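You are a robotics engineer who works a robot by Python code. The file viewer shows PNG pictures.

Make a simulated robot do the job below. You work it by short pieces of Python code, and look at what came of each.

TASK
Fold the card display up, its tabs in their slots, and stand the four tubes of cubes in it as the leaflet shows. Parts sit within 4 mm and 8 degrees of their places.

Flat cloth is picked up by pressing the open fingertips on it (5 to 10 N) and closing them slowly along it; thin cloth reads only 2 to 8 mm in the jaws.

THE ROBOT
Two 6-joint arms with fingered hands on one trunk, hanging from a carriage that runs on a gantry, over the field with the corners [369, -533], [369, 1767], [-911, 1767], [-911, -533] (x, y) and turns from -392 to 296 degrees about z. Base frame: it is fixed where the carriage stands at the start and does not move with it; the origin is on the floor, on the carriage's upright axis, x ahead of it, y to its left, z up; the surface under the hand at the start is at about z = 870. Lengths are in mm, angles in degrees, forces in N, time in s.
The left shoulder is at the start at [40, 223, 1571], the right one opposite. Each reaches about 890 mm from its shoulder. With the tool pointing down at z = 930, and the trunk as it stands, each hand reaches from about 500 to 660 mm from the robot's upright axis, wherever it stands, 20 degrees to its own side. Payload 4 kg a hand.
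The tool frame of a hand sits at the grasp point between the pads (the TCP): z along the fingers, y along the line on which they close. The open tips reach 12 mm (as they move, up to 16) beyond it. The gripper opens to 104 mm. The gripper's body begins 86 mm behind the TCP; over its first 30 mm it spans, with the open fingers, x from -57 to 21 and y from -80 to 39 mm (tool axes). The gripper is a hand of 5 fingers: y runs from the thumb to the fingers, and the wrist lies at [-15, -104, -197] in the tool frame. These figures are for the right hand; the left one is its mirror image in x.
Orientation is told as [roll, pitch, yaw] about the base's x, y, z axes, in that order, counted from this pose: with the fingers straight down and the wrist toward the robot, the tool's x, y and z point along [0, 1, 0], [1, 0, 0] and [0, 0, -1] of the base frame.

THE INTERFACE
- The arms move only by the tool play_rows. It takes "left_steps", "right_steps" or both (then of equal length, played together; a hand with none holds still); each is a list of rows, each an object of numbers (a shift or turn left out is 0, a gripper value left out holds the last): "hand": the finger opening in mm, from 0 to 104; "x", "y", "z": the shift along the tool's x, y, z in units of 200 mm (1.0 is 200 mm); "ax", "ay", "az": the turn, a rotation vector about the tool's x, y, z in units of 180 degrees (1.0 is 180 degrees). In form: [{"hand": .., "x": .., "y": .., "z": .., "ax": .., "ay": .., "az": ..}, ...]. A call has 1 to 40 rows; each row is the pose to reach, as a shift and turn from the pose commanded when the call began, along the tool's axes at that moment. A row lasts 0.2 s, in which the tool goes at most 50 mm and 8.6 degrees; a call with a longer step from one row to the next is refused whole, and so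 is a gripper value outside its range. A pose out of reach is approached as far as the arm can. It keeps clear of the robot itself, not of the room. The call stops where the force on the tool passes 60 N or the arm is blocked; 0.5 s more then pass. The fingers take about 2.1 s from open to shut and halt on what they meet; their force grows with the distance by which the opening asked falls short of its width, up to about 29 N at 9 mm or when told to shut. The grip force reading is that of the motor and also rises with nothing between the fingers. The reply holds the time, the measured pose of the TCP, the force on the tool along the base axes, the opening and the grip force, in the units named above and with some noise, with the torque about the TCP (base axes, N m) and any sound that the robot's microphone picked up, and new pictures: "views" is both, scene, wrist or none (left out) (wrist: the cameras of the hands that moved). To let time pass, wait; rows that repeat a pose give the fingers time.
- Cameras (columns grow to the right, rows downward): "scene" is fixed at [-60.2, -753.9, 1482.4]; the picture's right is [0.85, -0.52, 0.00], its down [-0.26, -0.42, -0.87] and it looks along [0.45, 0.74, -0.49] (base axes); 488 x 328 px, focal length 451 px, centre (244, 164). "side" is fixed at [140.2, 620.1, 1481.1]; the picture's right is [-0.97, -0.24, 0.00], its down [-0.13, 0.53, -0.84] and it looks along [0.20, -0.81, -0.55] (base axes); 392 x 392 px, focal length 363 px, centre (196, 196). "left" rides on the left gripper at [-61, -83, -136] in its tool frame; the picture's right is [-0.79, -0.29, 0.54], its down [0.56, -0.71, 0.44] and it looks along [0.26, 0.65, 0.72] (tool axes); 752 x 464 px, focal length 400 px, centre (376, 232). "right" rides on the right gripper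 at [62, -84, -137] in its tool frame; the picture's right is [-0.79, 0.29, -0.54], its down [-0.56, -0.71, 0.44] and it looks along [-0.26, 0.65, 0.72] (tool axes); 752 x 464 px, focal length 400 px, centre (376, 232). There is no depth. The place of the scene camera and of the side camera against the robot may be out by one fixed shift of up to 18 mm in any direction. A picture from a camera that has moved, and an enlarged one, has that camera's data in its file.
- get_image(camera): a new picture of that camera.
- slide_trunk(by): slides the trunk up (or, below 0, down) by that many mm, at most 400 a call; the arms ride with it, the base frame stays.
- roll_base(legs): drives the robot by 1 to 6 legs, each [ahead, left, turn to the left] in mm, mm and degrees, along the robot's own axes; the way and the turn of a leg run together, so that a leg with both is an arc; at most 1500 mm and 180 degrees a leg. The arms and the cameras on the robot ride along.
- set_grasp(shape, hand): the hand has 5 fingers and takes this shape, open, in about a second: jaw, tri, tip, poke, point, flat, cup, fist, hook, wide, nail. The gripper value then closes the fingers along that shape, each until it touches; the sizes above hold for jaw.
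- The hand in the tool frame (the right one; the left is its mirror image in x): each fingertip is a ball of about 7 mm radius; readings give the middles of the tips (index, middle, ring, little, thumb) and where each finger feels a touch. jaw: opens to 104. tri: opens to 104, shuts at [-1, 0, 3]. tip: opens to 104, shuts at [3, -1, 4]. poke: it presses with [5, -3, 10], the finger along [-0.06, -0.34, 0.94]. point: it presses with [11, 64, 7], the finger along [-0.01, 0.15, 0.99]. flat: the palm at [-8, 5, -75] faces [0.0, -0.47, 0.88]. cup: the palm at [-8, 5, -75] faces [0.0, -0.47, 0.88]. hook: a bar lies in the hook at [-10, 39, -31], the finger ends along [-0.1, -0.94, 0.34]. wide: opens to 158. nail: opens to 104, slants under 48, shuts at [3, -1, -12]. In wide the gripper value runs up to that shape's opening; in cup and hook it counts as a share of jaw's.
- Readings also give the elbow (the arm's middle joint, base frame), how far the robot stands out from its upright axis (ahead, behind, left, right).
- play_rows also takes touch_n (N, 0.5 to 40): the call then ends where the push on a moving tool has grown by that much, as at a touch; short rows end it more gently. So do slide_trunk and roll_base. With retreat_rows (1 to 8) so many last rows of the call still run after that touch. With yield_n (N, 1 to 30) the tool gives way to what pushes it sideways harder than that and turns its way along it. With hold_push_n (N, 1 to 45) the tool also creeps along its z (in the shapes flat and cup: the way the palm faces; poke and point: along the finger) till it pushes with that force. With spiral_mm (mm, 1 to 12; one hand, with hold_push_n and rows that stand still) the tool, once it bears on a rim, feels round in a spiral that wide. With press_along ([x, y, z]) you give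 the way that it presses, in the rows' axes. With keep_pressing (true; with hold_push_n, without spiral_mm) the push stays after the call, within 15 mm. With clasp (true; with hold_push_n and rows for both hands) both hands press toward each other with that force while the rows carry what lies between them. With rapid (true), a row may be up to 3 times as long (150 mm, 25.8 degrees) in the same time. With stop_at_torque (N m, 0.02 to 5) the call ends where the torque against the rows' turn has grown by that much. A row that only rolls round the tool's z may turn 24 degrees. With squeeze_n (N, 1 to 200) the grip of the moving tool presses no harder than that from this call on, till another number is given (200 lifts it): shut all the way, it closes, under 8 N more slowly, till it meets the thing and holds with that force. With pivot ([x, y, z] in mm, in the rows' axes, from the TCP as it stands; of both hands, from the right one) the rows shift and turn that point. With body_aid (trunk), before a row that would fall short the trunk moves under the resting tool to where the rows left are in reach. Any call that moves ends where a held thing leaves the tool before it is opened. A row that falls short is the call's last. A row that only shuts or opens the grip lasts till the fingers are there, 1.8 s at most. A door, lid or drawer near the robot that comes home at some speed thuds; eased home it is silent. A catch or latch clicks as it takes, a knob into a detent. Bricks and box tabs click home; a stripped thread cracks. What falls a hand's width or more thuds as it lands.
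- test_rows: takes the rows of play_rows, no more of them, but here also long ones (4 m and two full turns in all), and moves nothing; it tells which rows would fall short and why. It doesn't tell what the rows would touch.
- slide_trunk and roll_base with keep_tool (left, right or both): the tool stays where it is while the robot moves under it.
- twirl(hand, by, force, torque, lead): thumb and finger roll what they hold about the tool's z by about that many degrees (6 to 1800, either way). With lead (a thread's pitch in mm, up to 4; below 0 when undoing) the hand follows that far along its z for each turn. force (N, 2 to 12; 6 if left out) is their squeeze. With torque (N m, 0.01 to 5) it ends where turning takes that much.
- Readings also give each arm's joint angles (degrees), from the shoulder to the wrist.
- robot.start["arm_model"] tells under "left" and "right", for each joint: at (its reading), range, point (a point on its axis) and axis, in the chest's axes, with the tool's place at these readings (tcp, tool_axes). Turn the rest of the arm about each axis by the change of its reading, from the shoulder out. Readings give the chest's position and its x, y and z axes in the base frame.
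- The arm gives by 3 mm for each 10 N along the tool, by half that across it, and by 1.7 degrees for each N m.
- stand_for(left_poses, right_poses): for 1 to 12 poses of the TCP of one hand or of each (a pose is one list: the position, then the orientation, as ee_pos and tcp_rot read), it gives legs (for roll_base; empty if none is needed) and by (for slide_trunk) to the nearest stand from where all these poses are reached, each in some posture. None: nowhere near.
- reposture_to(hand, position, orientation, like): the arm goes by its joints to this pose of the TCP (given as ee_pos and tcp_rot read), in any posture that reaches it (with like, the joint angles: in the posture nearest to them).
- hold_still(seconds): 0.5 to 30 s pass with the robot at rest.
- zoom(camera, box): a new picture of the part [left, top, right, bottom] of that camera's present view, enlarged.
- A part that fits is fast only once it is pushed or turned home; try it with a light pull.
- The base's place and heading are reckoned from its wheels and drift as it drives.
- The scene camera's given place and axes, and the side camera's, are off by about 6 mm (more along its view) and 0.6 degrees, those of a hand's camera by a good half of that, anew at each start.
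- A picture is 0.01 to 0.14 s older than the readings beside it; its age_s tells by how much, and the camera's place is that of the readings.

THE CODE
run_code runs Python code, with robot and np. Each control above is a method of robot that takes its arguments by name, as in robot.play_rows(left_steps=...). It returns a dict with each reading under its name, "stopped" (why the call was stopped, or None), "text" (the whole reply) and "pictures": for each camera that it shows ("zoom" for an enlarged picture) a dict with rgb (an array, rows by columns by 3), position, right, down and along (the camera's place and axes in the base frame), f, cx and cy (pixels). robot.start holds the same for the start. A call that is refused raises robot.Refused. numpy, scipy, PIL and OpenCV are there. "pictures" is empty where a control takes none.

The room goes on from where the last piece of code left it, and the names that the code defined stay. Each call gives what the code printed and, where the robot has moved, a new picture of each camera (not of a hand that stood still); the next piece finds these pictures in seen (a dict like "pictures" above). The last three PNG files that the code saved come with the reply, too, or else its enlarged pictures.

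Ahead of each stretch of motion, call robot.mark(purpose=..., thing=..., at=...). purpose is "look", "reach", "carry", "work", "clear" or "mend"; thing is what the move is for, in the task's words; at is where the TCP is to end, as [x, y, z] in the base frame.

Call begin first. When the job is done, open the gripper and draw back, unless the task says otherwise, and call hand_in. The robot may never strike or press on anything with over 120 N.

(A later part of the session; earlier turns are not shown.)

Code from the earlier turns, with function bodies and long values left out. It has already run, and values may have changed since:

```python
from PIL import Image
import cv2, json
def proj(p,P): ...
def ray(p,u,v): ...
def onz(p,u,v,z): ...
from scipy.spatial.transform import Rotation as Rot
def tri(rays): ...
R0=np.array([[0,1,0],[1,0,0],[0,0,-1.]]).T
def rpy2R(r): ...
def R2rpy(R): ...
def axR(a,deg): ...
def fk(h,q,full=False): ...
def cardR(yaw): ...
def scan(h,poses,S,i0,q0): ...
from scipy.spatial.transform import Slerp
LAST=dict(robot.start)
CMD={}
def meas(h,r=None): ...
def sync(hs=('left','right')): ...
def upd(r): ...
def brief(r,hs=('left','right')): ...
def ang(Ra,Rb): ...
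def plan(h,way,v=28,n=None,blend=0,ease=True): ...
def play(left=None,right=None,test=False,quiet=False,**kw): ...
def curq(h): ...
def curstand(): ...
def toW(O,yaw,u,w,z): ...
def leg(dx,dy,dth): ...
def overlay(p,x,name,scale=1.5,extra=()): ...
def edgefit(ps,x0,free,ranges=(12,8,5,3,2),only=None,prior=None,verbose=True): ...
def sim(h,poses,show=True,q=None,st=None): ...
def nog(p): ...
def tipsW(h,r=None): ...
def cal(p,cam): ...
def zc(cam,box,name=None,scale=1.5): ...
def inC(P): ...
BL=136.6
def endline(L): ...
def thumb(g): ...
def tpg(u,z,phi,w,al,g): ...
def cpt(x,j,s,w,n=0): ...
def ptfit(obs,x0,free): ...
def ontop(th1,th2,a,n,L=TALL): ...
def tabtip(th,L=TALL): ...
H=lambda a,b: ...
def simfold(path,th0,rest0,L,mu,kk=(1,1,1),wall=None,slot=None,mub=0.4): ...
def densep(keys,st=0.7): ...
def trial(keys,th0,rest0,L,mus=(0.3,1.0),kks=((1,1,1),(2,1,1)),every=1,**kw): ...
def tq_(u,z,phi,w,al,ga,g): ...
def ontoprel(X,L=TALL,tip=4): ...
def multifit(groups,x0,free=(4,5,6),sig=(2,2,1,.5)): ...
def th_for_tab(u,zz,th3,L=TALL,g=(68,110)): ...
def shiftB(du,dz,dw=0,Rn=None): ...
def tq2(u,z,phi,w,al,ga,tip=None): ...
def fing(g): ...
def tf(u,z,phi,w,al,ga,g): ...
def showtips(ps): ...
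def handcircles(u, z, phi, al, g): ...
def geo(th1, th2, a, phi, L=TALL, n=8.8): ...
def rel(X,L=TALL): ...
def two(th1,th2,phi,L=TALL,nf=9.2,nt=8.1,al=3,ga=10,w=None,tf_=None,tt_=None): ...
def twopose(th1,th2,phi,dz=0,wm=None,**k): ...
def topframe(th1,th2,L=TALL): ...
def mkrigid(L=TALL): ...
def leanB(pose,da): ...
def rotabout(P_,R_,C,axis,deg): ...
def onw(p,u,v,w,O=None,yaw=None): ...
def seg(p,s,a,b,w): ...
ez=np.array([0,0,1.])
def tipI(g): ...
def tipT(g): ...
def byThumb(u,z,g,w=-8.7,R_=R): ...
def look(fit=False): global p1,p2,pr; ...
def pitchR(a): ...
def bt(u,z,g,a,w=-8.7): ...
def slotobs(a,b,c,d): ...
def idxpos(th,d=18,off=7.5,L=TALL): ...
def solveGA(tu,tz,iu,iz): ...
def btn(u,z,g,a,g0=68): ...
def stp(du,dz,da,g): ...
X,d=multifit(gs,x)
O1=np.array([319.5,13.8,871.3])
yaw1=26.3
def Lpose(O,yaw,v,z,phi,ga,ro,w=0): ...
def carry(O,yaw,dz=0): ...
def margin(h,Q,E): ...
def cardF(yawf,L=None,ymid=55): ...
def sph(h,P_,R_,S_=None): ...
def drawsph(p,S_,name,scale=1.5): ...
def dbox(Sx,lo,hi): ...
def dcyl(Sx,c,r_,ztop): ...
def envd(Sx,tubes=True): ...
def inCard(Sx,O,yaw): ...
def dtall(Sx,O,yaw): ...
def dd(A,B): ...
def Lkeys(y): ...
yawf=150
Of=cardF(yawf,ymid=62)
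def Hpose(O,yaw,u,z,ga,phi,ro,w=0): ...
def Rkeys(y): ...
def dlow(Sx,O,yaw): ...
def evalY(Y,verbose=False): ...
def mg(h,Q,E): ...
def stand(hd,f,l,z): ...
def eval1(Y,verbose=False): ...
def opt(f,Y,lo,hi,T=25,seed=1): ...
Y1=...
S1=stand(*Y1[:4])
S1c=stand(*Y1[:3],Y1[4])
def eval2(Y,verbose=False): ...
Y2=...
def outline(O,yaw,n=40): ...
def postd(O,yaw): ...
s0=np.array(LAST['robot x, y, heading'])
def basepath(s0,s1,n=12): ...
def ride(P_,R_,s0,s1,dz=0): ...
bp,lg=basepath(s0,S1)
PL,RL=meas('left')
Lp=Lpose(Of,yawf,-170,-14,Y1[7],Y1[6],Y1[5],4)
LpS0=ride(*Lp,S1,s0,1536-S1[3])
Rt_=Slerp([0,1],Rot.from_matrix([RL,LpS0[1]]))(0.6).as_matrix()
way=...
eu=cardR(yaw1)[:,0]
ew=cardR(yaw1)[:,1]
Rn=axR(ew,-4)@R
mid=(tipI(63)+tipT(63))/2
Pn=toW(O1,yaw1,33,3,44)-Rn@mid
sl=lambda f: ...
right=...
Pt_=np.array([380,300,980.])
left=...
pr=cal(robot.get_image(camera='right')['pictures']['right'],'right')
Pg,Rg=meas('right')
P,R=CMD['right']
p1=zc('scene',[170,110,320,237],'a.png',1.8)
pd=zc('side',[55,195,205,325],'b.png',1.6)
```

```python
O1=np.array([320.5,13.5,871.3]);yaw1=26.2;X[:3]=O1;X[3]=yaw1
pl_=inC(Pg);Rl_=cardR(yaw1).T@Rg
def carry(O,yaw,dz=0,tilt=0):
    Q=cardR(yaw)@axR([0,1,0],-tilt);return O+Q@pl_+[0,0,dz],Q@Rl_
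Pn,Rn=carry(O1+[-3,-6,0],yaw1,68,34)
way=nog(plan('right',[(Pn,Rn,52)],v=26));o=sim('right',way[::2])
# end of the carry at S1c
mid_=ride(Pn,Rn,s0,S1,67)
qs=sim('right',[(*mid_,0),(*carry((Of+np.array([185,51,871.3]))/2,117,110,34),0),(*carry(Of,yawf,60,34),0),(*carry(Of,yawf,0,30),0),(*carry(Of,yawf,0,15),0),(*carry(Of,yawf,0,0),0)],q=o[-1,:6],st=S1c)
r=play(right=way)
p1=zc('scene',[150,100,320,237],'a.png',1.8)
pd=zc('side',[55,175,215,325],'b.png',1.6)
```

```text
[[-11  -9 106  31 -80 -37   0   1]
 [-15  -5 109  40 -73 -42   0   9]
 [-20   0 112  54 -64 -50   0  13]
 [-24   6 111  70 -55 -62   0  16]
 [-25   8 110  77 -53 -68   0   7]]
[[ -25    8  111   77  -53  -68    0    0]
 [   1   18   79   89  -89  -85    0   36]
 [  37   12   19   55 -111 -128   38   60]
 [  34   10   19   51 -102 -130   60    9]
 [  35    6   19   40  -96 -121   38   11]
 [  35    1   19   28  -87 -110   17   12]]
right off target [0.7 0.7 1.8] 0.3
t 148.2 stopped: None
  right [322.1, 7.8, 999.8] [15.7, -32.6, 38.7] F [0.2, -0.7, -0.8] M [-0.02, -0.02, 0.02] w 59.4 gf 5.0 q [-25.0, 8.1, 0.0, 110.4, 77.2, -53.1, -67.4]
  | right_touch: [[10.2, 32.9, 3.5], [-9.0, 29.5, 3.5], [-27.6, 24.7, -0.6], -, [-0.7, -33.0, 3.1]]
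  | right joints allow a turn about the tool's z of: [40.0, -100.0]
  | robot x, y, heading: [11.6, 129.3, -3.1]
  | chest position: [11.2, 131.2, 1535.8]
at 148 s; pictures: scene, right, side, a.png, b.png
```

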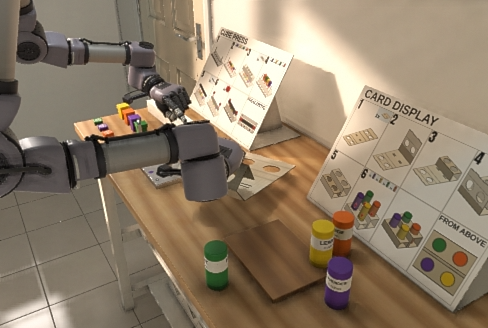

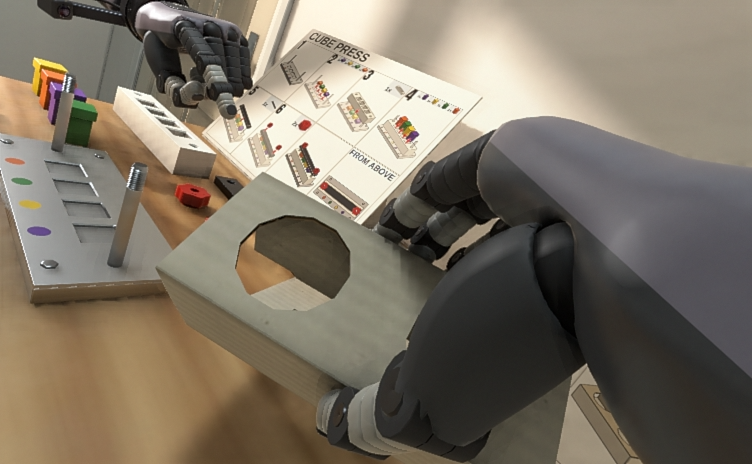

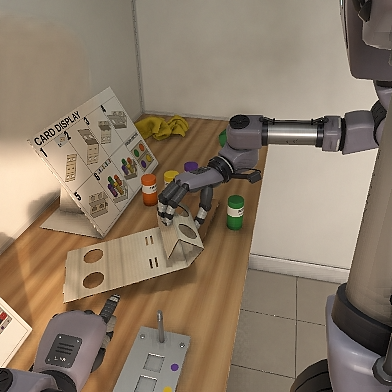

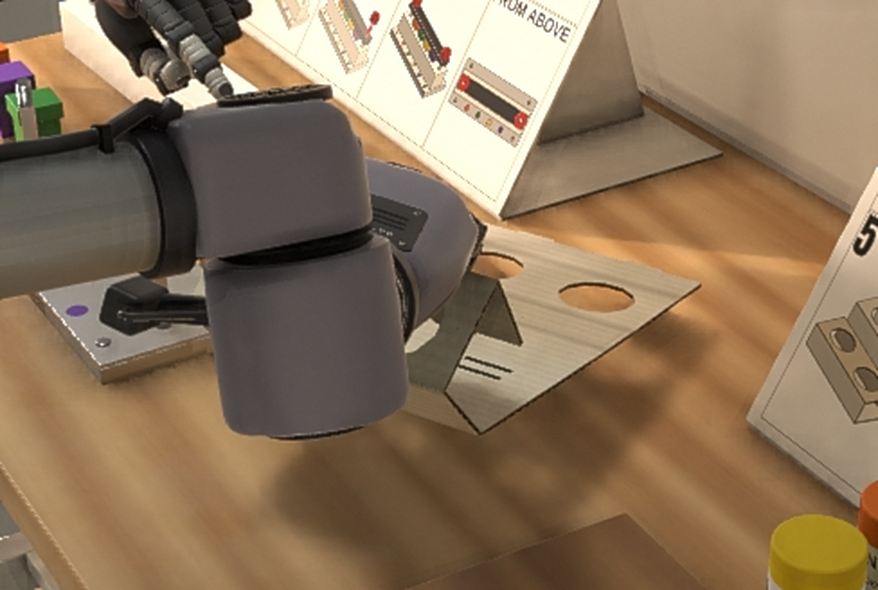

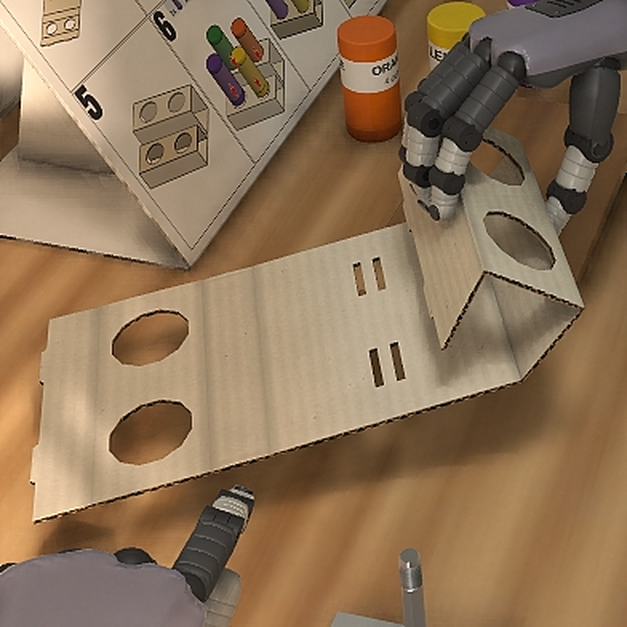

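```python
A,e=tri([ray(p1,701/1.8,285/1.8),ray(pd,49/1.6,319/1.6)]);print('far right corner',A.round(1),np.round(e,1))
B,e=tri([ray(p1,480/1.8,433/1.8),ray(pd,455/1.6,218/1.6)]);print(onw(p1,480/1.8,433/1.8,-78,O1+[-3,-6,0]).round(1),onw(pd,521/1.6,381/1.6,78,O1+[-3,-6,0]).round(1),onw(pd,35/1.6,521/1.6,78,O1+[-3,-6,0]).round(1))
for uv in ((583,307),(484,272),(444,348)): print(onw(pd,uv[0]/1.6,uv[1]/1.6,78,O1+[-3,-6,0]).round(1))
def eval1(Y,verbose=False):
    st=stand(*Y[:4]);sc=stand(*Y[:3],Y[4]);ro,ga,f0,f2=Y[5:9]
    pl=Lkeys([ro,ga,f0,f2,50,ro])[:3];prr=[Hpose(Of,yawf,189,8,*Y[9:12],-4)]
    cl=min(min(v[3:].min() for v in envd(sph('left',*p)).values()) for p in pl)
    s=sph('right',*prr[0]);cr=min(min(v[3:].min() for v in envd(s).values()),dtall(s,Of,yawf)[3:].min())
    ch=dd(sph('left',*pl[2]),s)[1:,1:].min()
    QL,EL=scan('left',[pl[0],pl[2]],st[None],1,np.array([10,0,70,80,-70,-110.]));QR,ER=scan('right',prr,st[None],0,np.array([10,0,70,60,-80,-100.]))
    QC,EC=scan('right',[carry(Of,yawf,60,32),carry(Of,yawf,15,22),carry(Of,yawf,-8,-3)],sc[None],2,np.array([10,0,70,30,-90,-110.]))
    m=[mg('left',QL,EL),mg('right',QR,ER),mg('right',QC,EC),(QC[0,:,2].min()-28)*.6]
    if verbose: print(st.round(),sc[3].round(),'cl',round(cl),round(cr),round(ch),'m',np.round(m,1));print(QL[0].round(),QR[0].round(),QC[0].round())
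    return min(m)-max(0,14-cl)-max(0,16-cr)-max(0,12-ch)
Y1=opt(eval1,[62,330,-130,1422,1570,10,20,28,39,-17,82,-13],[15,260,-180,1300,1450,-30,-25,26,36,-70,60,-70],[85,520,0,1600,1620,80,30,33,50,30,88,60],45)
```

```text
far right corner [587.7  57.1 905.2] [1. 1.]
[  6.6 -78.   74.4] [ 5.6 78.  74.3] [262.2  78.   30.3]
[-27.9  78.  119.9]
[ 23.3  78.  153. ]
[ 45.5  78.  106.3]
5.8 [  71.  287. -149. 1424. 1586.    2.   30.   27.   37.  -23.   84.   -3.]
[   2. -157.   71. 1424.] 1586.0 cl 28 16 23 m [ 5.8  6.2  6.  20.3]
[[   8.    2.   34.  111.  -87. -142.]
 [  -9.   -4.   75.   93.  -73. -118.]] [[-29.  -4. 122.  34. -70. -61.]] [[   3.   24.   67.   87. -105. -102.]
 [   5.   19.   62.   72. -100. -102.]
 [   4.    7.   68.   40.  -95.  -88.]]
at 148 s; pictures: none, as the robot has not moved
```

```python
S1=stand(*Y1[:4]);S1c=stand(*Y1[:3],1615)
def armsph(h,q,st):
    P_,R_,pts,axs=fk(h,q,True);Rb=cardR(st[2]);c=np.array([st[0],st[1],st[3]]);W=pts@Rb.T+c
    el,wr=W[2],W[4]
    return np.array([[*el,85],[*(el*.66+wr*.34),55],[*(el*.33+wr*.67),55],[*wr,72],[*W[5],68]])
bp,lg=basepath(s0,S1);print(lg)
Pn,Rn=meas('right');PL,RL=meas('left');Oc=O1+[-3,-6,0]+eu*6+ez*74
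for s in bp:
    O_,R_=ride(Oc,cardR(yaw1),s0,s,79);yw=yaw1+s[2]-s0[2]
    c=inCard(np.array([[305,220,O_[2],8.]]),O_,yw)[0]
    sl=sph('left',*ride(PL,RL,s0,s,79));sr=np.vstack([sph('right',*ride(Pn,Rn,s0,s,79)),armsph('right',curq('right'),[*s,1615])])
    print(s.round(),O_.round(),round(yw),'post xy',round(postd(O_,yw)),'card z over post',round(O_[2]-c[0]*44/257-963),'L low',(sl[:,2]-sl[:,3]).min().round(),'R',min(v.min() for v in envd(sr).values()).round())
Q,E=scan('right',[carry(Of,yawf,60,32),carry(Of,yawf,15,22),carry(Of,yawf,-8,-3)],S1c[None],2,np.array([10,0,70,30,-90,-110.]));print(Q.round(),E.round())
```

```text
[-180.66158444288484, -248.71327264977376, 74.25157058736144]
[ 12. 129.  -3.] [ 323.   10. 1024.] 26 post xy 110 card z over post 48 L low 1073.0 R 133.0
[ -3. 109.   3.] [ 319.   24. 1024.] 32 post xy 87 card z over post 45 L low 1073.0 R 136.0
[-16.  86.   9.] [ 313.   37. 1024.] 39 post xy 63 card z over post 43 L low 1073.0 R 139.0
[-26.  63.  15.] [ 307.   49. 1024.] 45 post xy 37 card z over post 41 L low 1073.0 R 143.0
[-34.  38.  22.] [ 298.   61. 1024.] 51 post xy 9 card z over post 39 L low 1073.0 R 147.0
[-39.  13.  28.] [ 289.   71. 1024.] 57 post xy -8 card z over post 38 L low 1073.0 R 151.0
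[-41. -12.  34.] [ 279.   81. 1024.] 63 post xy -8 card z over post 38 L low 1073.0 R 156.0
[-41. -38.  40.] [ 267.   89. 1024.] 70 post xy -8 card z over post 38 L low 1073.0 R 161.0
[-38. -63.  46.] [ 255.   96. 1024.] 76 post xy -8 card z over post 39 L low 1073.0 R 167.0
[-32. -88.  53.] [ 242.  102. 1024.] 82 post xy -8 card z over post 40 L low 1073.0 R 172.0
[ -23. -112.   59.] [ 229.  106. 1024.] 88 post xy -8 card z over post 41 L low 1073.0 R 178.0
[ -12. -135.   65.] [ 215.  109. 1024.] 94 post xy 12 card z over post 43 L low 1073.0 R 174.0
[   2. -157.   71.] [ 201.  110. 1024.] 100 post xy 36 card z over post 46 L low 1073.0 R 173.0
[[[   8.   22.   54.   82. -105. -110.]
  [  11.   17.   47.   68.  -97. -111.]
  [   7.    6.   57.   39.  -89.  -92.]]] [[0. 0. 0.]]
at 148 s; pictures: none, as the robot has not moved
```

```python
r=upd(robot.slide_trunk(by=70));brief(r)
r=upd(robot.roll_base(legs=[lg]));brief(r);sync()
pd=zc('side',[130,170,330,370],'b.png',2)
```

```text
t 149.6 stopped: None
  left [380.0, 298.6, 1048.7] [16.1, -37.5, -93.1] F [0.0, -0.2, 0.8] M [-0.01, -0.01, 0.0] w 96.0 gf 0.0 q [-6.6, 22.4, 0.0, 85.2, 100.8, -76.3, -111.3]
  right [322.0, 8.2, 1069.5] [15.9, -32.5, 38.7] F [0.2, 0.1, 0.1] M [-0.02, 0.01, 0.0] w 59.5 gf 4.7 q [-25.0, 8.0, 0.0, 110.5, 77.1, -53.2, -67.3]
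  | right_touch: [[10.8, 32.8, 3.5], [-9.7, 28.9, 2.8], [-26.6, 24.1, 0.3], -, [-1.0, -32.9, 2.2]]
  | robot x, y, heading: [11.6, 129.3, -3.1]
  | chest position: [10.4, 131.8, 1605.3]
t 153.2 stopped: None
  left [-61.2, 247.6, 1048.7] [16.1, -37.5, -19.5] F [-0.4, 0.8, -0.5] M [-0.04, 0.0, 0.0] w 96.0 gf 0.0 q [-6.6, 22.5, 0.0, 85.3, 100.8, -76.3, -111.2]
  right [201.5, 110.1, 1069.5] [15.9, -32.6, 112.4] F [-0.4, 0.3, -0.2] M [-0.02, 0.01, 0.03] w 60.3 gf 5.3 q [-25.0, 8.1, 0.0, 110.5, 77.1, -53.2, -67.3]
  | right_touch: [[10.5, 32.7, 4.1], [-9.4, 29.6, 3.0], [-27.5, 24.9, 0.6], -, [-1.3, -33.3, 2.9]]
  | robot x, y, heading: [-2.6, -153.8, 70.4]
  | chest position: [-4.8, -154.6, 1604.3]
  | cut short: leg 1
at 153 s; pictures: scene, right, left, side, b.png
```

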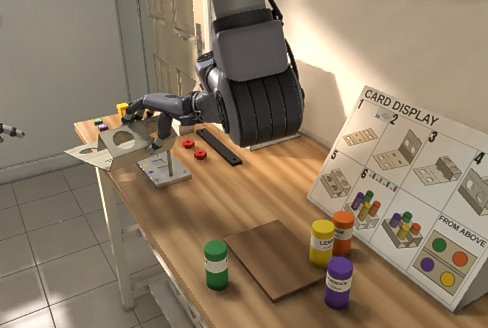

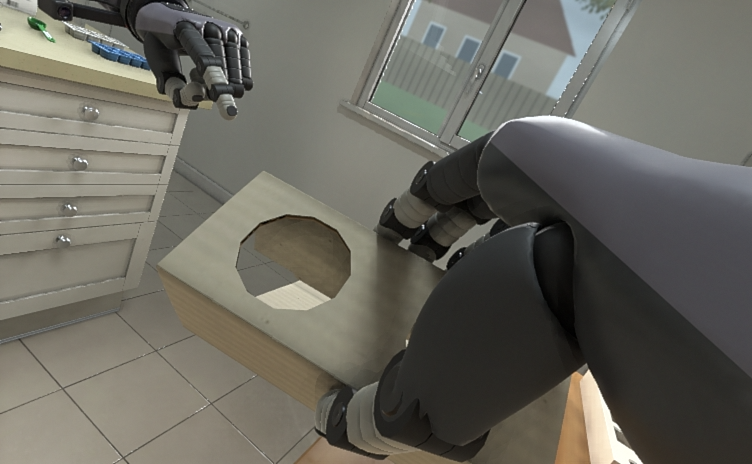

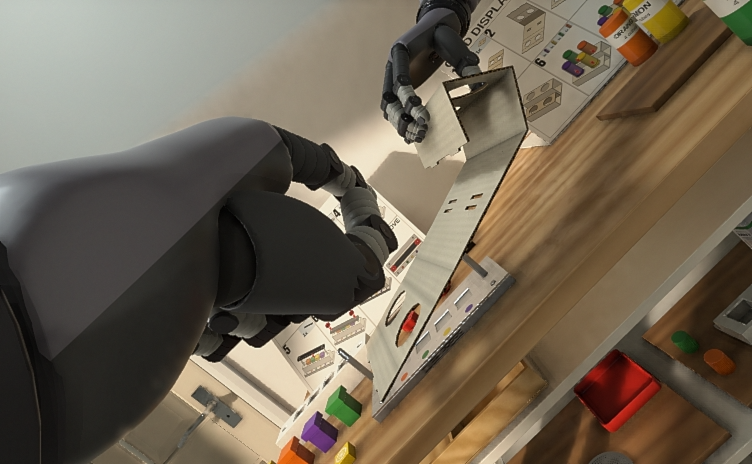

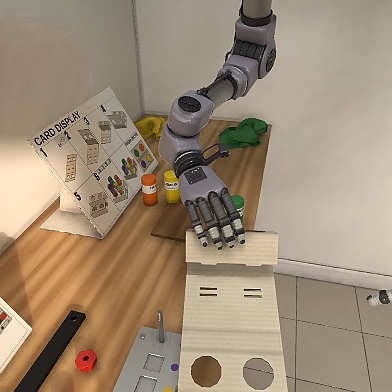

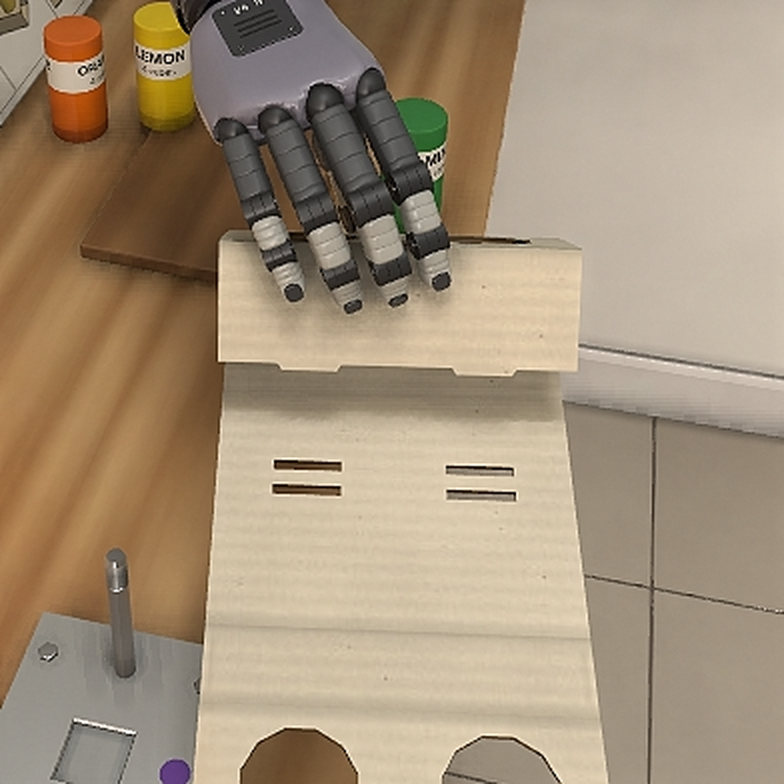

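```python
print(r['text'][-400:])
for uv in ((527,0),(508,110),(487,228)): print('edge',onz(pd,uv[0]/2,uv[1]/2,869.8).round(1))
def tipmarks(p,name,scale,hs=('left','right')):
    im=np.ascontiguousarray(cv2.resize(p['rgb'],None,fx=scale,fy=scale,interpolation=cv2.INTER_CUBIC))
    for h in hs:
        for t in tipsW(h):
            d=(t-p['position'])@p['along']
            if d>20:
                u=proj(p,t)*scale
                if np.abs(u).max()<5000: cv2.circle(im,(int(u[0]*16),int(u[1]*16)),int(p['f']*7/d*scale*16),(0,255,255),1,cv2.LINE_AA,4)
    Image.fromarray(im).save(name)
pa=zc('side',[180,195,260,275]);tipmarks(pa,'a.png',2.2)
pb=zc('scene',[95,90,185,150]);tipmarks(pb,'b.png',1.8)
pc=zc('scene',[0,110,60,150]);tipmarks(pc,'c.png',1.2)
```

```text
, -, [-1.3, -33.3, 2.9]]
right_joint angles: [-25.0, 8.1, 0.0, 110.5, 77.1, -53.2, -67.3]
right_elbow: [226.9, -319.2, 1283.8]
trunk travel left (down, up): [-778.0, 22.0]
robot x, y, heading: [-2.6, -153.8, 70.4]
stands out: [402.0, 136.0, 438.0, 340.0]
chest position: [-4.8, -154.6, 1604.3]
chest axes: [[0.3368, 0.9416, 0.0001], [-0.9416, 0.3368, 0.0001], [0.0001, -0.0001, 1.0]]
cut short: leg 1
edge [ 170.8 -509.6  869.8]
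edge [ 170.7 -330.6  869.8]
edge [ 171.1 -179.6  869.8]
at 153 s; pictures: a.png, b.png, c.png
```

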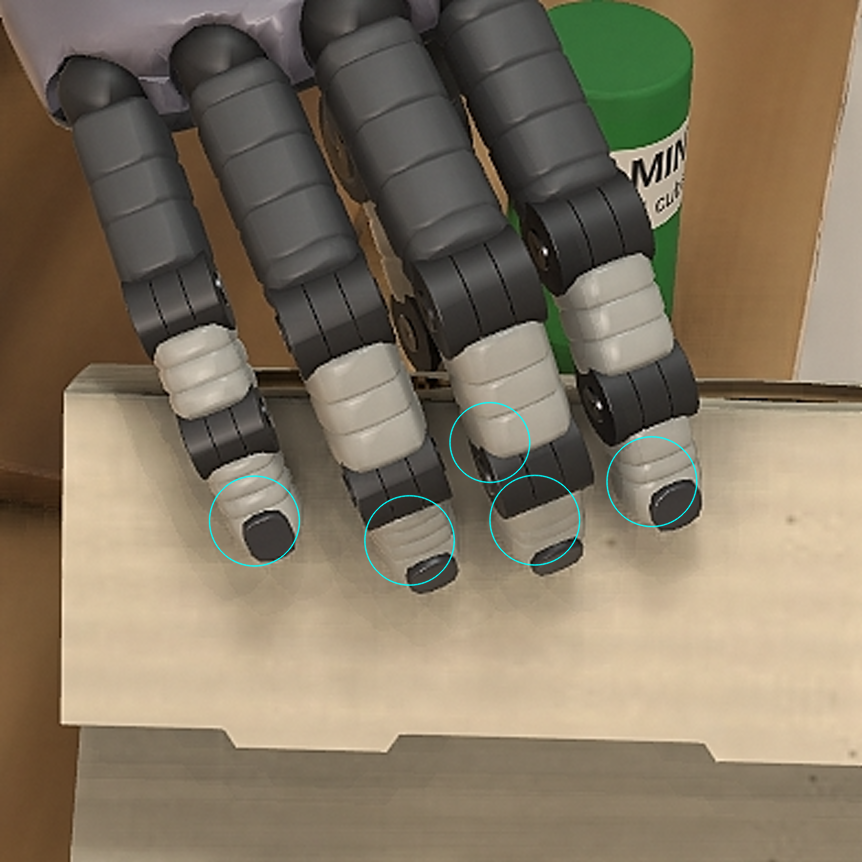

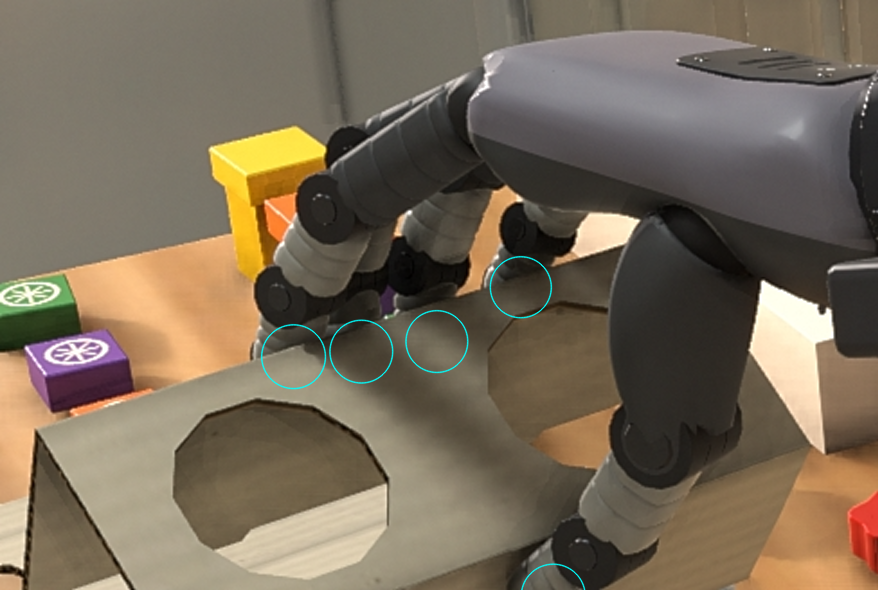

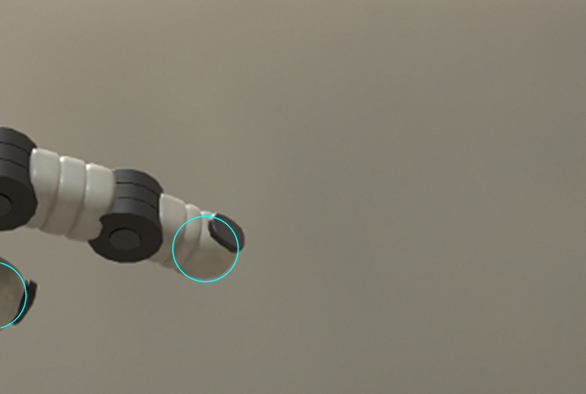

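```python
XE=171.;Of=cardF(yawf,ymid=62);print(Of)
def Upose(O,yaw,u,z,a,al,ga,w=0,g=62):
    Rm=cardR(yaw)@axR([0,1,0],a)@axR([0,0,1],ga)@R0@axR([0,1,0],al)
    return toW(O,yaw,u,w,z)-Rm@((tipI(g)+tipT(g))/2),Rm
for al,ga in ((23,11),(-23,11)):
    print(al,round(ang(Upose(O1,yaw1,33,44,0,al,ga)[1],Rg),1))
cs=curstand()
S=np.array([[*cs[:3],z] for z in (1400,1440,1480,1520,1560)])
for al,ga,a in ((23,11,0),(23,11,-30),(10,5,0),(0,0,0),(0,0,-25),(-10,0,0),(0,-10,0)):
    Q,E=scan('right',[Upose(Of,yawf,33,40,a,al,ga)],S,0,np.array([0,10,80,40,-90,-90.]));print('R',al,ga,a,[int(mg('right',Q[i:i+1],E[i:i+1])) for i in range(len(S))],Q[1,0].round())
for v,phi,ga,ro in ((-63,40,30,0),(-63,50,30,0),(-63,45,15,20),(-63,50,0,20),(-45,45,10,20),(-75,45,20,10),(-15,40,10,20)):
    p=Lpose(Of,yawf,v,8,phi,ga,ro);Q,E=scan('left',[p],S,0,np.array([0,0,70,90,-80,-120.]));e=envd(sph('left',*p))
    print('L',v,phi,ga,ro,[int(mg('left',Q[i:i+1],E[i:i+1])) for i in range(len(S))],Q[1,0].round(),int(e['table'][3:].min()))
```

```text
[349.2   2.  871.3]
23 1.1
-23 45.7
R 23 11 0 [0, 1, 3, 5, 9] [  -3.   16.  103.   58. -113.  -67.]
R 23 11 -30 [7, 6, 5, 5, 7] [  -3.   27.   87.   93. -105.  -86.]
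R 10 5 0 [10, 10, 12, 14, 16] [-13.  21. 114.  59. -97. -67.]
R 0 0 0 [9, 13, 18, 21, 23] [-21.  23. 121.  55. -83. -68.]
R 0 0 -25 [17, 22, 26, 24, 23] [-23.  38. 107.  99. -67. -89.]
R -10 0 0 [7, 11, 15, 20, 23] [-28.  23. 125.  51. -73. -73.]
R 0 -10 0 [8, 12, 17, 21, 23] [-25.  23. 123.  52. -76. -59.]
L -63 40 30 0 [2, 3, 5, 2, 2] [ -11.   -6.   74.   91.  -69. -117.] 22
L -63 50 30 0 [-1, 0, 2, 3, 3] [ -16.   -9.   88.   73.  -67. -104.] 24
L -63 45 15 20 [0, 2, 3, 1, 0] [   6.   -8.   64.   71.  -90. -124.] 20
L -63 50 0 20 [-3, -1, 0, -2, -5] [  17.   -9.   51.   60.  -99. -127.] 17
L -45 45 10 20 [-2, 0, 1, -1, -3] [  10.   -9.   57.   68.  -92. -127.] 4
L -75 45 20 10 [3, 4, 5, 5, 2] [  -2.   -6.   72.   78.  -82. -116.] 33
L -15 40 10 20 [-4, -2, -1, -4, -6] [  15.   -9.   46.   71.  -90. -134.] -8
at 153 s; pictures: none, as the robot has not moved
```

```python
Q34=cardR(yaw1)@axR([0,1,0],-34);Pa,Ra=np.array([322.1,7.8,999.8]),rpy2R([15.7,-32.6,38.7])
pl_=Q34.T@(Pa-Oc);Rl_=Q34.T@Ra;print(pl_.round(1))
r=upd(robot.slide_trunk(by=-44));sync();brief(r,())
Pn,Rn=CMD['right'];Qn=Rn@Rl_.T;On=Pn-Qn@pl_;ywn=np.degrees(np.arctan2(Qn[1,0],Qn[0,0]));print(On.round(1),ywn)
keys=[]
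for f,dz,tl in ((.25,1.0,35),(.5,.9,36),(.75,.7,37),(.93,.42,37),(1,.2,35),(1,0,31)):
    O_=On+(Of-On)*f;O_[2]=871.3+0.5+(On[2]-871.8)*dz;fy=min(1,f*1.05);yw=ywn+(yawf-ywn)*fy
    keys.append((*carry(O_,yw,0,tl),52));print(O_.round(),round(yw),round(postd(O_,yw)),end=' | ')
right=nog(plan('right',keys,v=30,blend=12))
o=sim('right',right[::3]+right[-1:]);cs=curstand()
print([int(min(v.min() for k,v in envd(np.vstack([sph('right',p[0],p[1])[10:],armsph('right',q[:6],cs)])).items())) for p,q in zip(right[::3]+right[-1:],o)])
Lh=Lpose(Of,yawf,-95,62,40,28,0,-4)
left=nog(plan('left',[(*Lh,104)],n=len(right)-4));left=[(*CMD['left'],None)]*4+left
sim('left',left[::4]+left[-1:]);print(len(right))
```

```text
[29.  -1.8 46.2]
t 154.4 stopped: None
  | right_touch: [[10.1, 32.5, 3.5], [-8.9, 29.7, 2.1], [-27.0, 25.1, 0.4], -, [-1.2, -33.4, 3.4]]
  | robot x, y, heading: [-2.5, -154.0, 70.4]
  | chest position: [-3.7, -154.7, 1562.5]
[199.6 111.9 971.7] 99.89687663837181
[237.  84. 972.] 113 30 | [274.  57. 962.] 126 35 | [312.  29. 942.] 139 54 | [339.  10. 914.] 149 76 | [349.   2. 892.] 150 81 | [349.   2. 872.] 150 81 | [[ -25   10  110   79  -54  -68    0    2]
 [ -19   23  101   96  -67  -78    0   17]
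 [  -7   27   82  101  -90  -92    0   23]
 [  10   23   50   84 -108 -113    0   32]
 [  12   21   46   78 -105 -115    0    6]]
[150, 154, 141, 90, 77]
[[  -6   22   85  101  -77 -112    0    0]
 [  -6   21   84  100  -77 -112    0    1]
 [  -2    5   61   97  -75 -124    0   23]
 [  14   -1   22  102  -77 -145    1   40]]
12
at 154 s; pictures: scene, right, left, side
```

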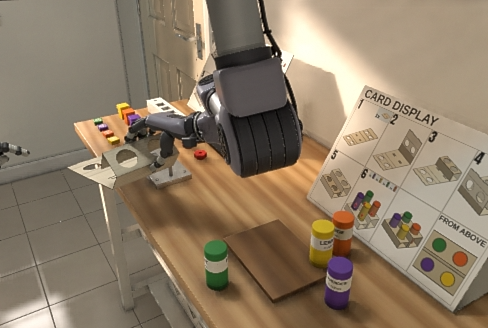

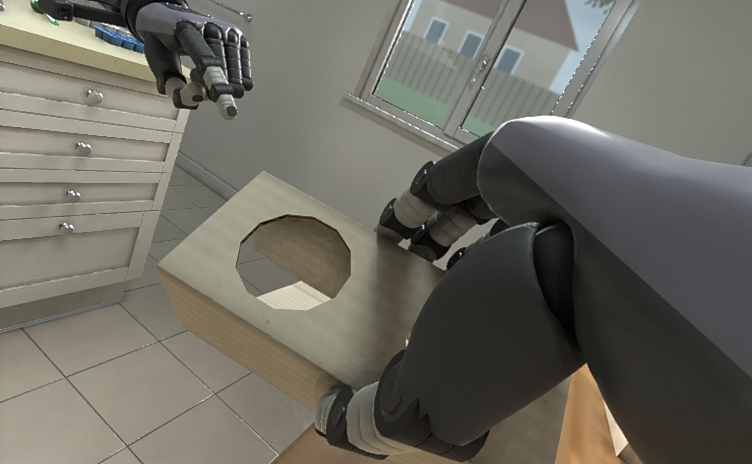

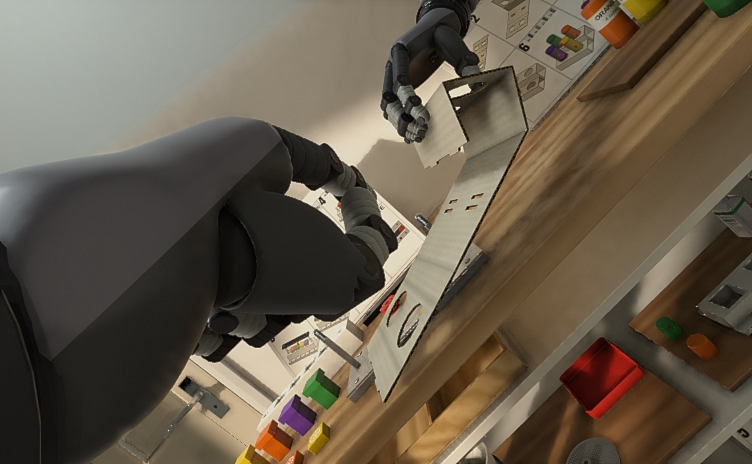

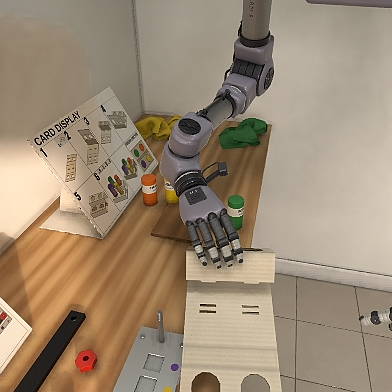

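```python
keys=[]
for f,dz,tl in ((.25,1.0,35),(.5,.9,35),(.75,.65,35),(.93,.25,34),(1,0,33)):
    O_=On+(Of-On)*f;O_[2]=921.8+(On[2]-921.8)*dz;fy=min(1,f*1.05);yw=ywn+(yawf-ywn)*fy
    keys.append((*carry(O_,yw,0,tl),52))
right=nog(plan('right',keys,v=28,blend=12))
o=sim('right',right[::3]+right[-1:])
Lh=Lpose(Of,yawf,-75,40+50,40,28,0,-4)
left=nog(plan('left',[(*Lh,104)],n=len(right)-2));left=[(*CMD['left'],None)]*2+left
sim('left',left[::4]+left[-1:])
# clearance of the left hand from the moving card
for a,b in zip(left,right):
    Qn=b[1]@Rl_.T;O_=b[0]-Qn@pl_;yw=np.degrees(np.arctan2(Qn[1,0],Qn[0,0]));c=inCard(sph('left',a[0],a[1]),O_,yw);c[:,2]+=c[:,0]*44/257
    print(int(dbox(c,np.array([0,-78,-2.]),np.array([264,78,2.])).min()),end=' ')
r=play(left=left,right=right)
pd=zc('side',[130,190,310,370],'b.png',2)
```

```text
[[ -25    9  110   79  -54  -68    0    2]
 [ -19   22  103   94  -65  -77    0   15]
 [ -11   27   90  100  -84  -86    0   19]
 [   1   26   72   93 -104  -99    0   20]
 [   3   26   66   89 -107 -103    0    6]]
[[  -6   22   85  101  -77 -112    0    0]
 [  -7   15   82   97  -76 -113    0    7]
 [  -5    1   67   94  -73 -121    0   15]
 [  -1   -3   54   96  -72 -128    0   13]]
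142 142 136 121 98 80 70 58 52 51 52 53 left off target [1.1 3.4 0.3] 0.3
right off target [ 0.5 -0.2  0.2] 0.1
t 157.3 stopped: None
  left [129.2, 127.3, 912.5] [0.4, -50.1, -2.4] F [-0.4, -0.7, 0.3] M [-0.02, -0.01, 0.01] w 96.0 gf 0.0 q [-0.8, -3.3, 0.0, 53.9, 95.7, -72.2, -128.1]
  right [351.3, 2.9, 976.5] [15.9, -31.6, 162.4] F [0.1, -0.6, 0.2] M [0.02, 0.01, 0.02] w 60.3 gf 4.9 q [3.2, 25.8, 0.0, 66.0, 89.1, -106.8, -102.8]
  | right_touch: [[10.2, 33.3, 4.1], [-8.9, 29.0, 2.9], [-26.9, 24.7, 0.1], -, [-0.7, -33.2, 3.7]]
  | left joints allow a turn about the tool's z of: [70.0, -60.0]
  | right joints allow a turn about the tool's z of: [200.0, -10.0]
  | robot x, y, heading: [-2.5, -154.0, 70.4]
  | chest position: [-3.8, -154.7, 1562.4]
at 157 s; pictures: scene, right, left, side, b.png
```

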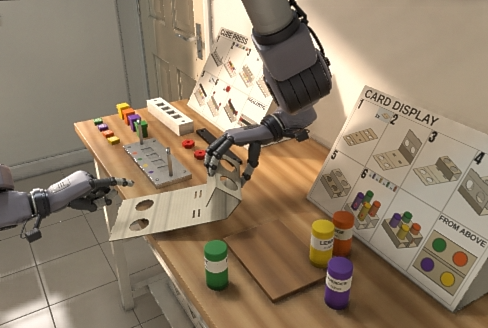

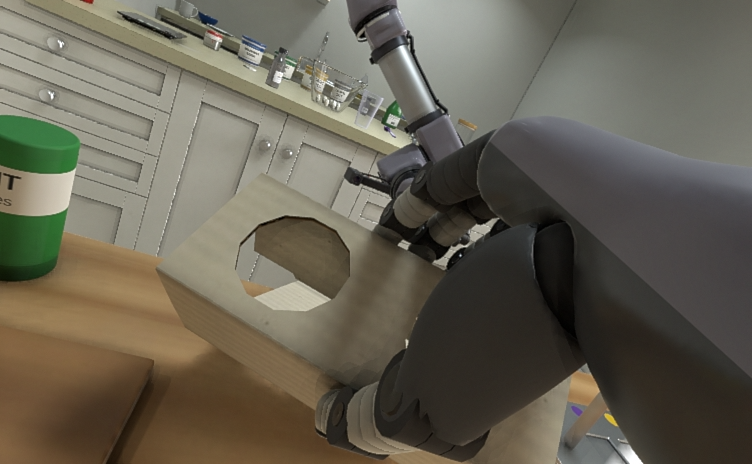

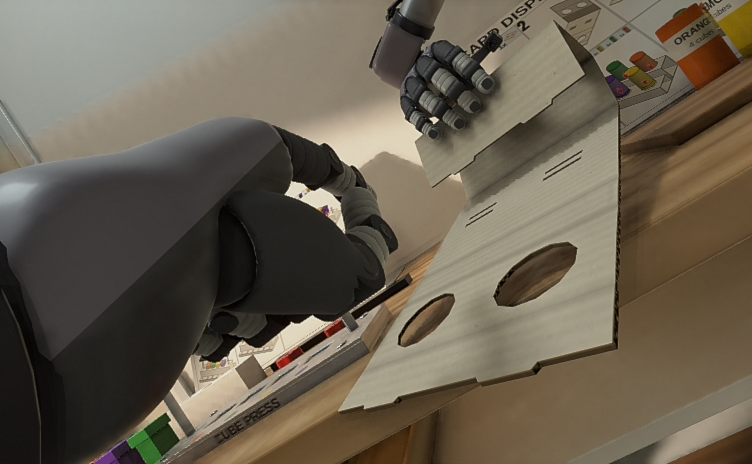

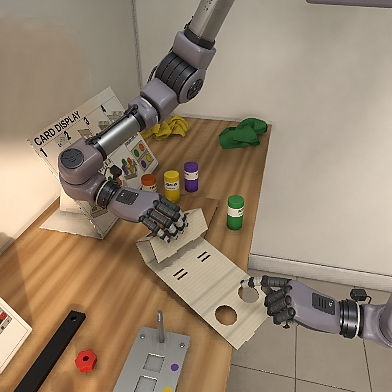

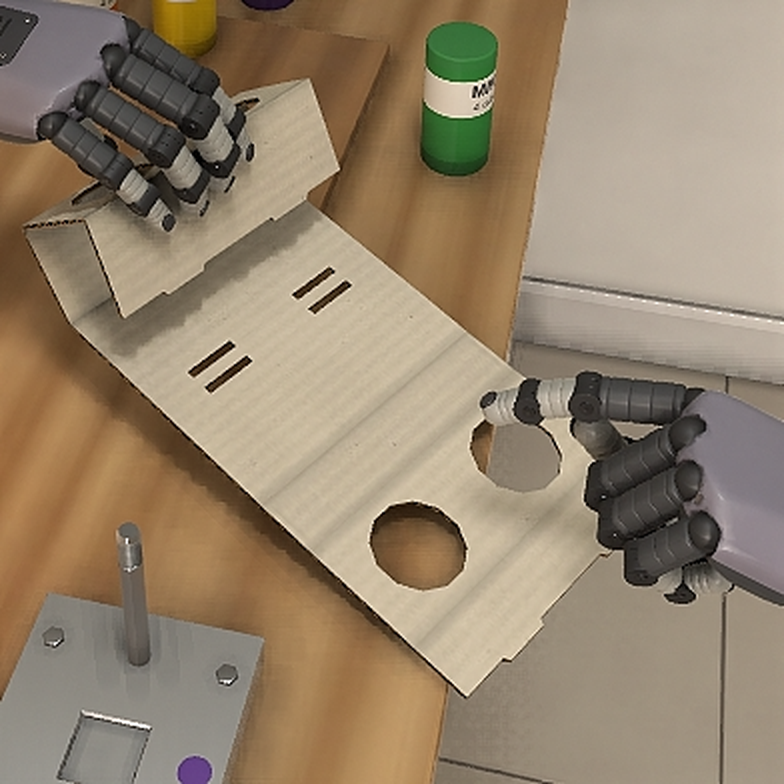

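```python
r=upd(robot.slide_trunk(by=-49));sync();brief(r)
pd=zc('side',[130,190,310,370],'b.png',2);p1=zc('scene',[95,140,265,254],'a.png',1.8)
x=np.array([*Of,yawf,55,93,97,0,0,0.])
Xb=edgefit([pd],x,[0,1,3,4,5,6],ranges=(16,10,6,3,2));Xa=edgefit([p1],Xb,[0,1,3,4,5,6],ranges=(10,6,3,2))
overlay(pd,Xb,'b.png',2);overlay(p1,Xa,'a.png',1.8)
def dflat(Sx,O,yaw): return dbox(inCard(Sx,O,yaw),np.array([0,-78,-1.5]),np.array([264,78,1.5]))
cs=curstand();out=[]
for phi in (42,48,54,60):
    for ga in (0,15,30,45,60):
        for ro in (-70,-50,-25,0,25,50):
            p=Lpose(Of,yawf,-56,8,phi,ga,ro,-6);s=sph('left',*p);cl=min(dflat(s,Of,yawf)[3:].min(),envd(s)['table'][3:].min())
            if cl<3.5: continue
            Q,E=scan('left',[p],cs[None],0,curq('left'));out.append((round(mg('left',Q,E),1),phi,ga,ro,round(cl),Q[0,0].round()))
for o in sorted(out,key=lambda a:-a[0])[:8]: print(o)
```

```text
t 158.5 stopped: None
  left [130.3, 126.3, 864.3] [0.4, -50.1, -2.4] F [0.4, 0.1, 0.1] M [-0.01, 0.01, -0.01] w 96.0 gf 0.1 q [-1.2, -3.4, 0.0, 54.8, 95.4, -72.1, -127.5]
  right [351.3, 2.5, 927.1] [16.0, -31.6, 162.4] F [0.0, 0.7, -0.3] M [-0.04, 0.0, -0.01] w 60.0 gf 4.8 q [3.0, 25.9, 0.0, 66.4, 89.3, -106.7, -102.5]
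  | right_touch: [[10.1, 33.4, 4.0], [-9.7, 29.1, 2.9], [-26.2, 24.6, -0.1], -, [-0.3, -33.1, 0.6]]
  | robot x, y, heading: [-2.5, -154.0, 70.4]
  | chest position: [-4.9, -153.7, 1511.6]
fit [346.3, 1.1, 871.3, 150.8, 51.4, 93.8, 99.8, 0.0, 0.0, 0.0] n 646 inl 587
fit [346.5, 3.8, 871.3, 151.1, 52.1, 93.8, 100.1, 0.0, 0.0, 0.0] n 610 inl 562
(np.float64(-1.8), 60, 0, -25, 4, array([ -3.,  -9.,  69.,  58., -72., -95.]))
(np.float64(-3.8), 60, 15, -25, 4, array([-13.,  -9.,  78.,  60., -60., -91.]))
(np.float64(-6.8), 60, 45, 50, 7, array([  -3.,   -9.,   76.,   46.,  -76., -128.]))
(np.float64(-7.1), 60, 0, -50, 8, array([-16.,  -9.,  84.,  51., -59., -73.]))
(np.float64(-7.2), 60, 30, -25, 4, array([-21.,  -9.,  84.,  63., -47., -91.]))
(np.float64(-7.2), 60, 30, 50, 7, array([   8.,   -9.,   62.,   44.,  -85., -135.]))
(np.float64(-8.2), 60, 60, 50, 7, array([ -12.,   -9.,   85.,   47.,  -65., -123.]))
(np.float64(-9.1), 60, 15, 50, 7, array([  22.,   -9.,   41.,   41.,  -89., -145.]))
at 158 s; pictures: scene, right, left, side, b.png, a.png
```

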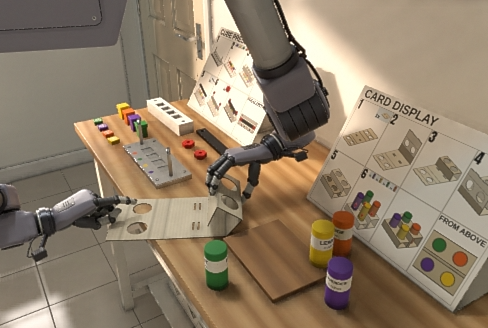

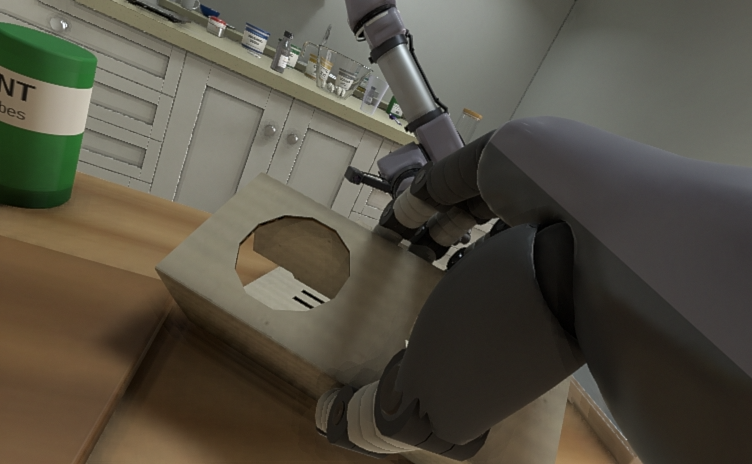

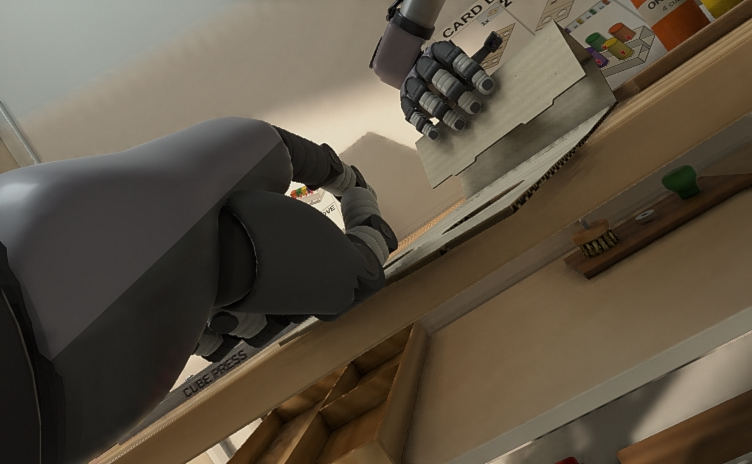

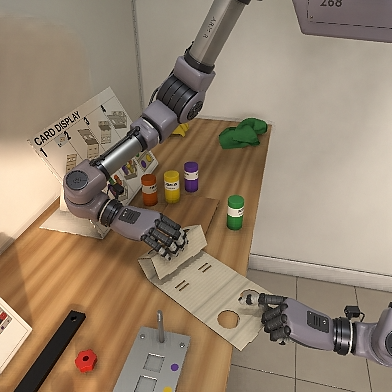

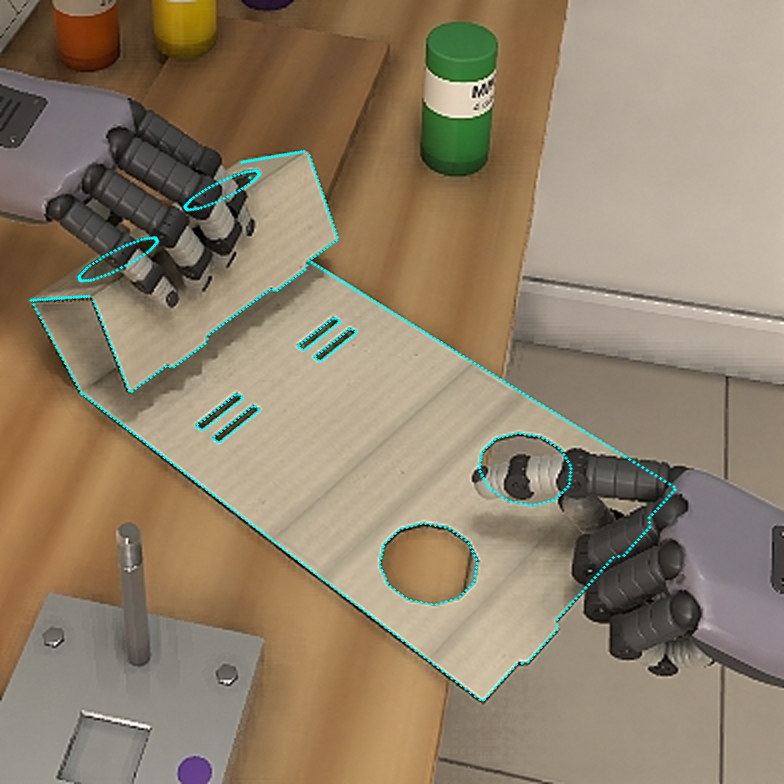

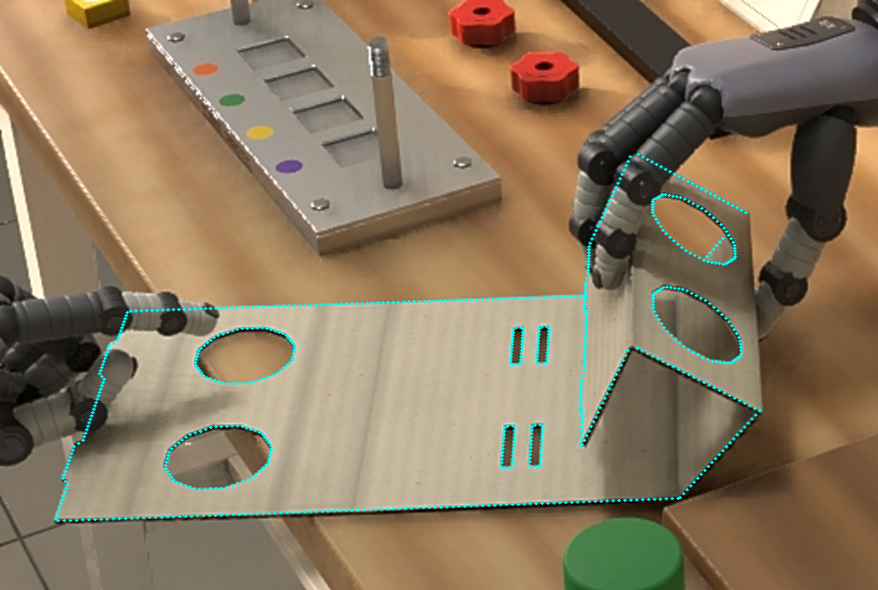

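```python
O1=np.array([346.4,2.5,871.3]);yaw1=151.0;Of=O1.copy();yawf=yaw1;X=np.array([*O1,yaw1,52,93.8,100,0,0,0]);eu=cardR(yaw1)[:,0];ew=cardR(yaw1)[:,1]
out=[]
for v,w in ((-58,-9),(-78,-68),(-84,-50)):
  for phi in (40,45,50,54):
    for ga in (-20,-5,10,25):
        for ro in (-30,-10,10,30):
            p=Lpose(Of,yawf,v,8,phi,ga,ro,w);s=sph('left',*p);cl=dflat(s,Of,yawf)[3:].min();c2=envd(s)['table'][3:].min()
            if cl<-0.5 or c2<2: continue
            Q,E=scan('left',[p],cs[None],0,curq('left'));out.append((round(mg('left',Q,E),1),v,w,phi,ga,ro,round(cl),round(c2),Q[0,0].round(),round(toW(Of,yawf,BL-v,w,0)[0])))
for v in (-58,-78,-84):
    for o in sorted([a for a in out if a[1]==v],key=lambda a:-a[0])[:4]: print(o)
```

```text
(np.float64(1.6), -58, -9, 54, -5, -30, 0, 23, array([  1.,  -8.,  60.,  67., -73., -97.]), 181)
(np.float64(4.3), -78, -68, 54, 10, -10, 0, 13, array([  15.,   -6.,   40.,   75.,  -70., -115.]), 192)
(np.float64(3.9), -78, -68, 54, 25, 10, 1, 12, array([  11.,   -6.,   47.,   75.,  -69., -124.]), 192)
(np.float64(3.6), -78, -68, 54, -5, -30, 3, 15, array([  15.,   -6.,   42.,   71.,  -71., -101.]), 192)
(np.float64(3.0), -78, -68, 54, 25, 30, 2, 11, array([  26.,   -7.,   27.,   69.,  -75., -142.]), 192)
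(np.float64(5.5), -84, -50, 50, -5, -30, 3, 25, array([  17.,   -5.,   35.,   77.,  -73., -106.]), 178)
(np.float64(4.8), -84, -50, 54, 10, -10, 2, 25, array([  10.,   -5.,   48.,   75.,  -72., -113.]), 178)
(np.float64(4.7), -84, -50, 45, -5, -30, 0, 24, array([  21.,   -4.,   25.,   82.,  -76., -112.]), 178)
(np.float64(4.5), -84, -50, 54, 25, 10, 1, 24, array([   7.,   -5.,   53.,   74.,  -70., -122.]), 178)
at 158 s; pictures: none, as the robot has not moved
```

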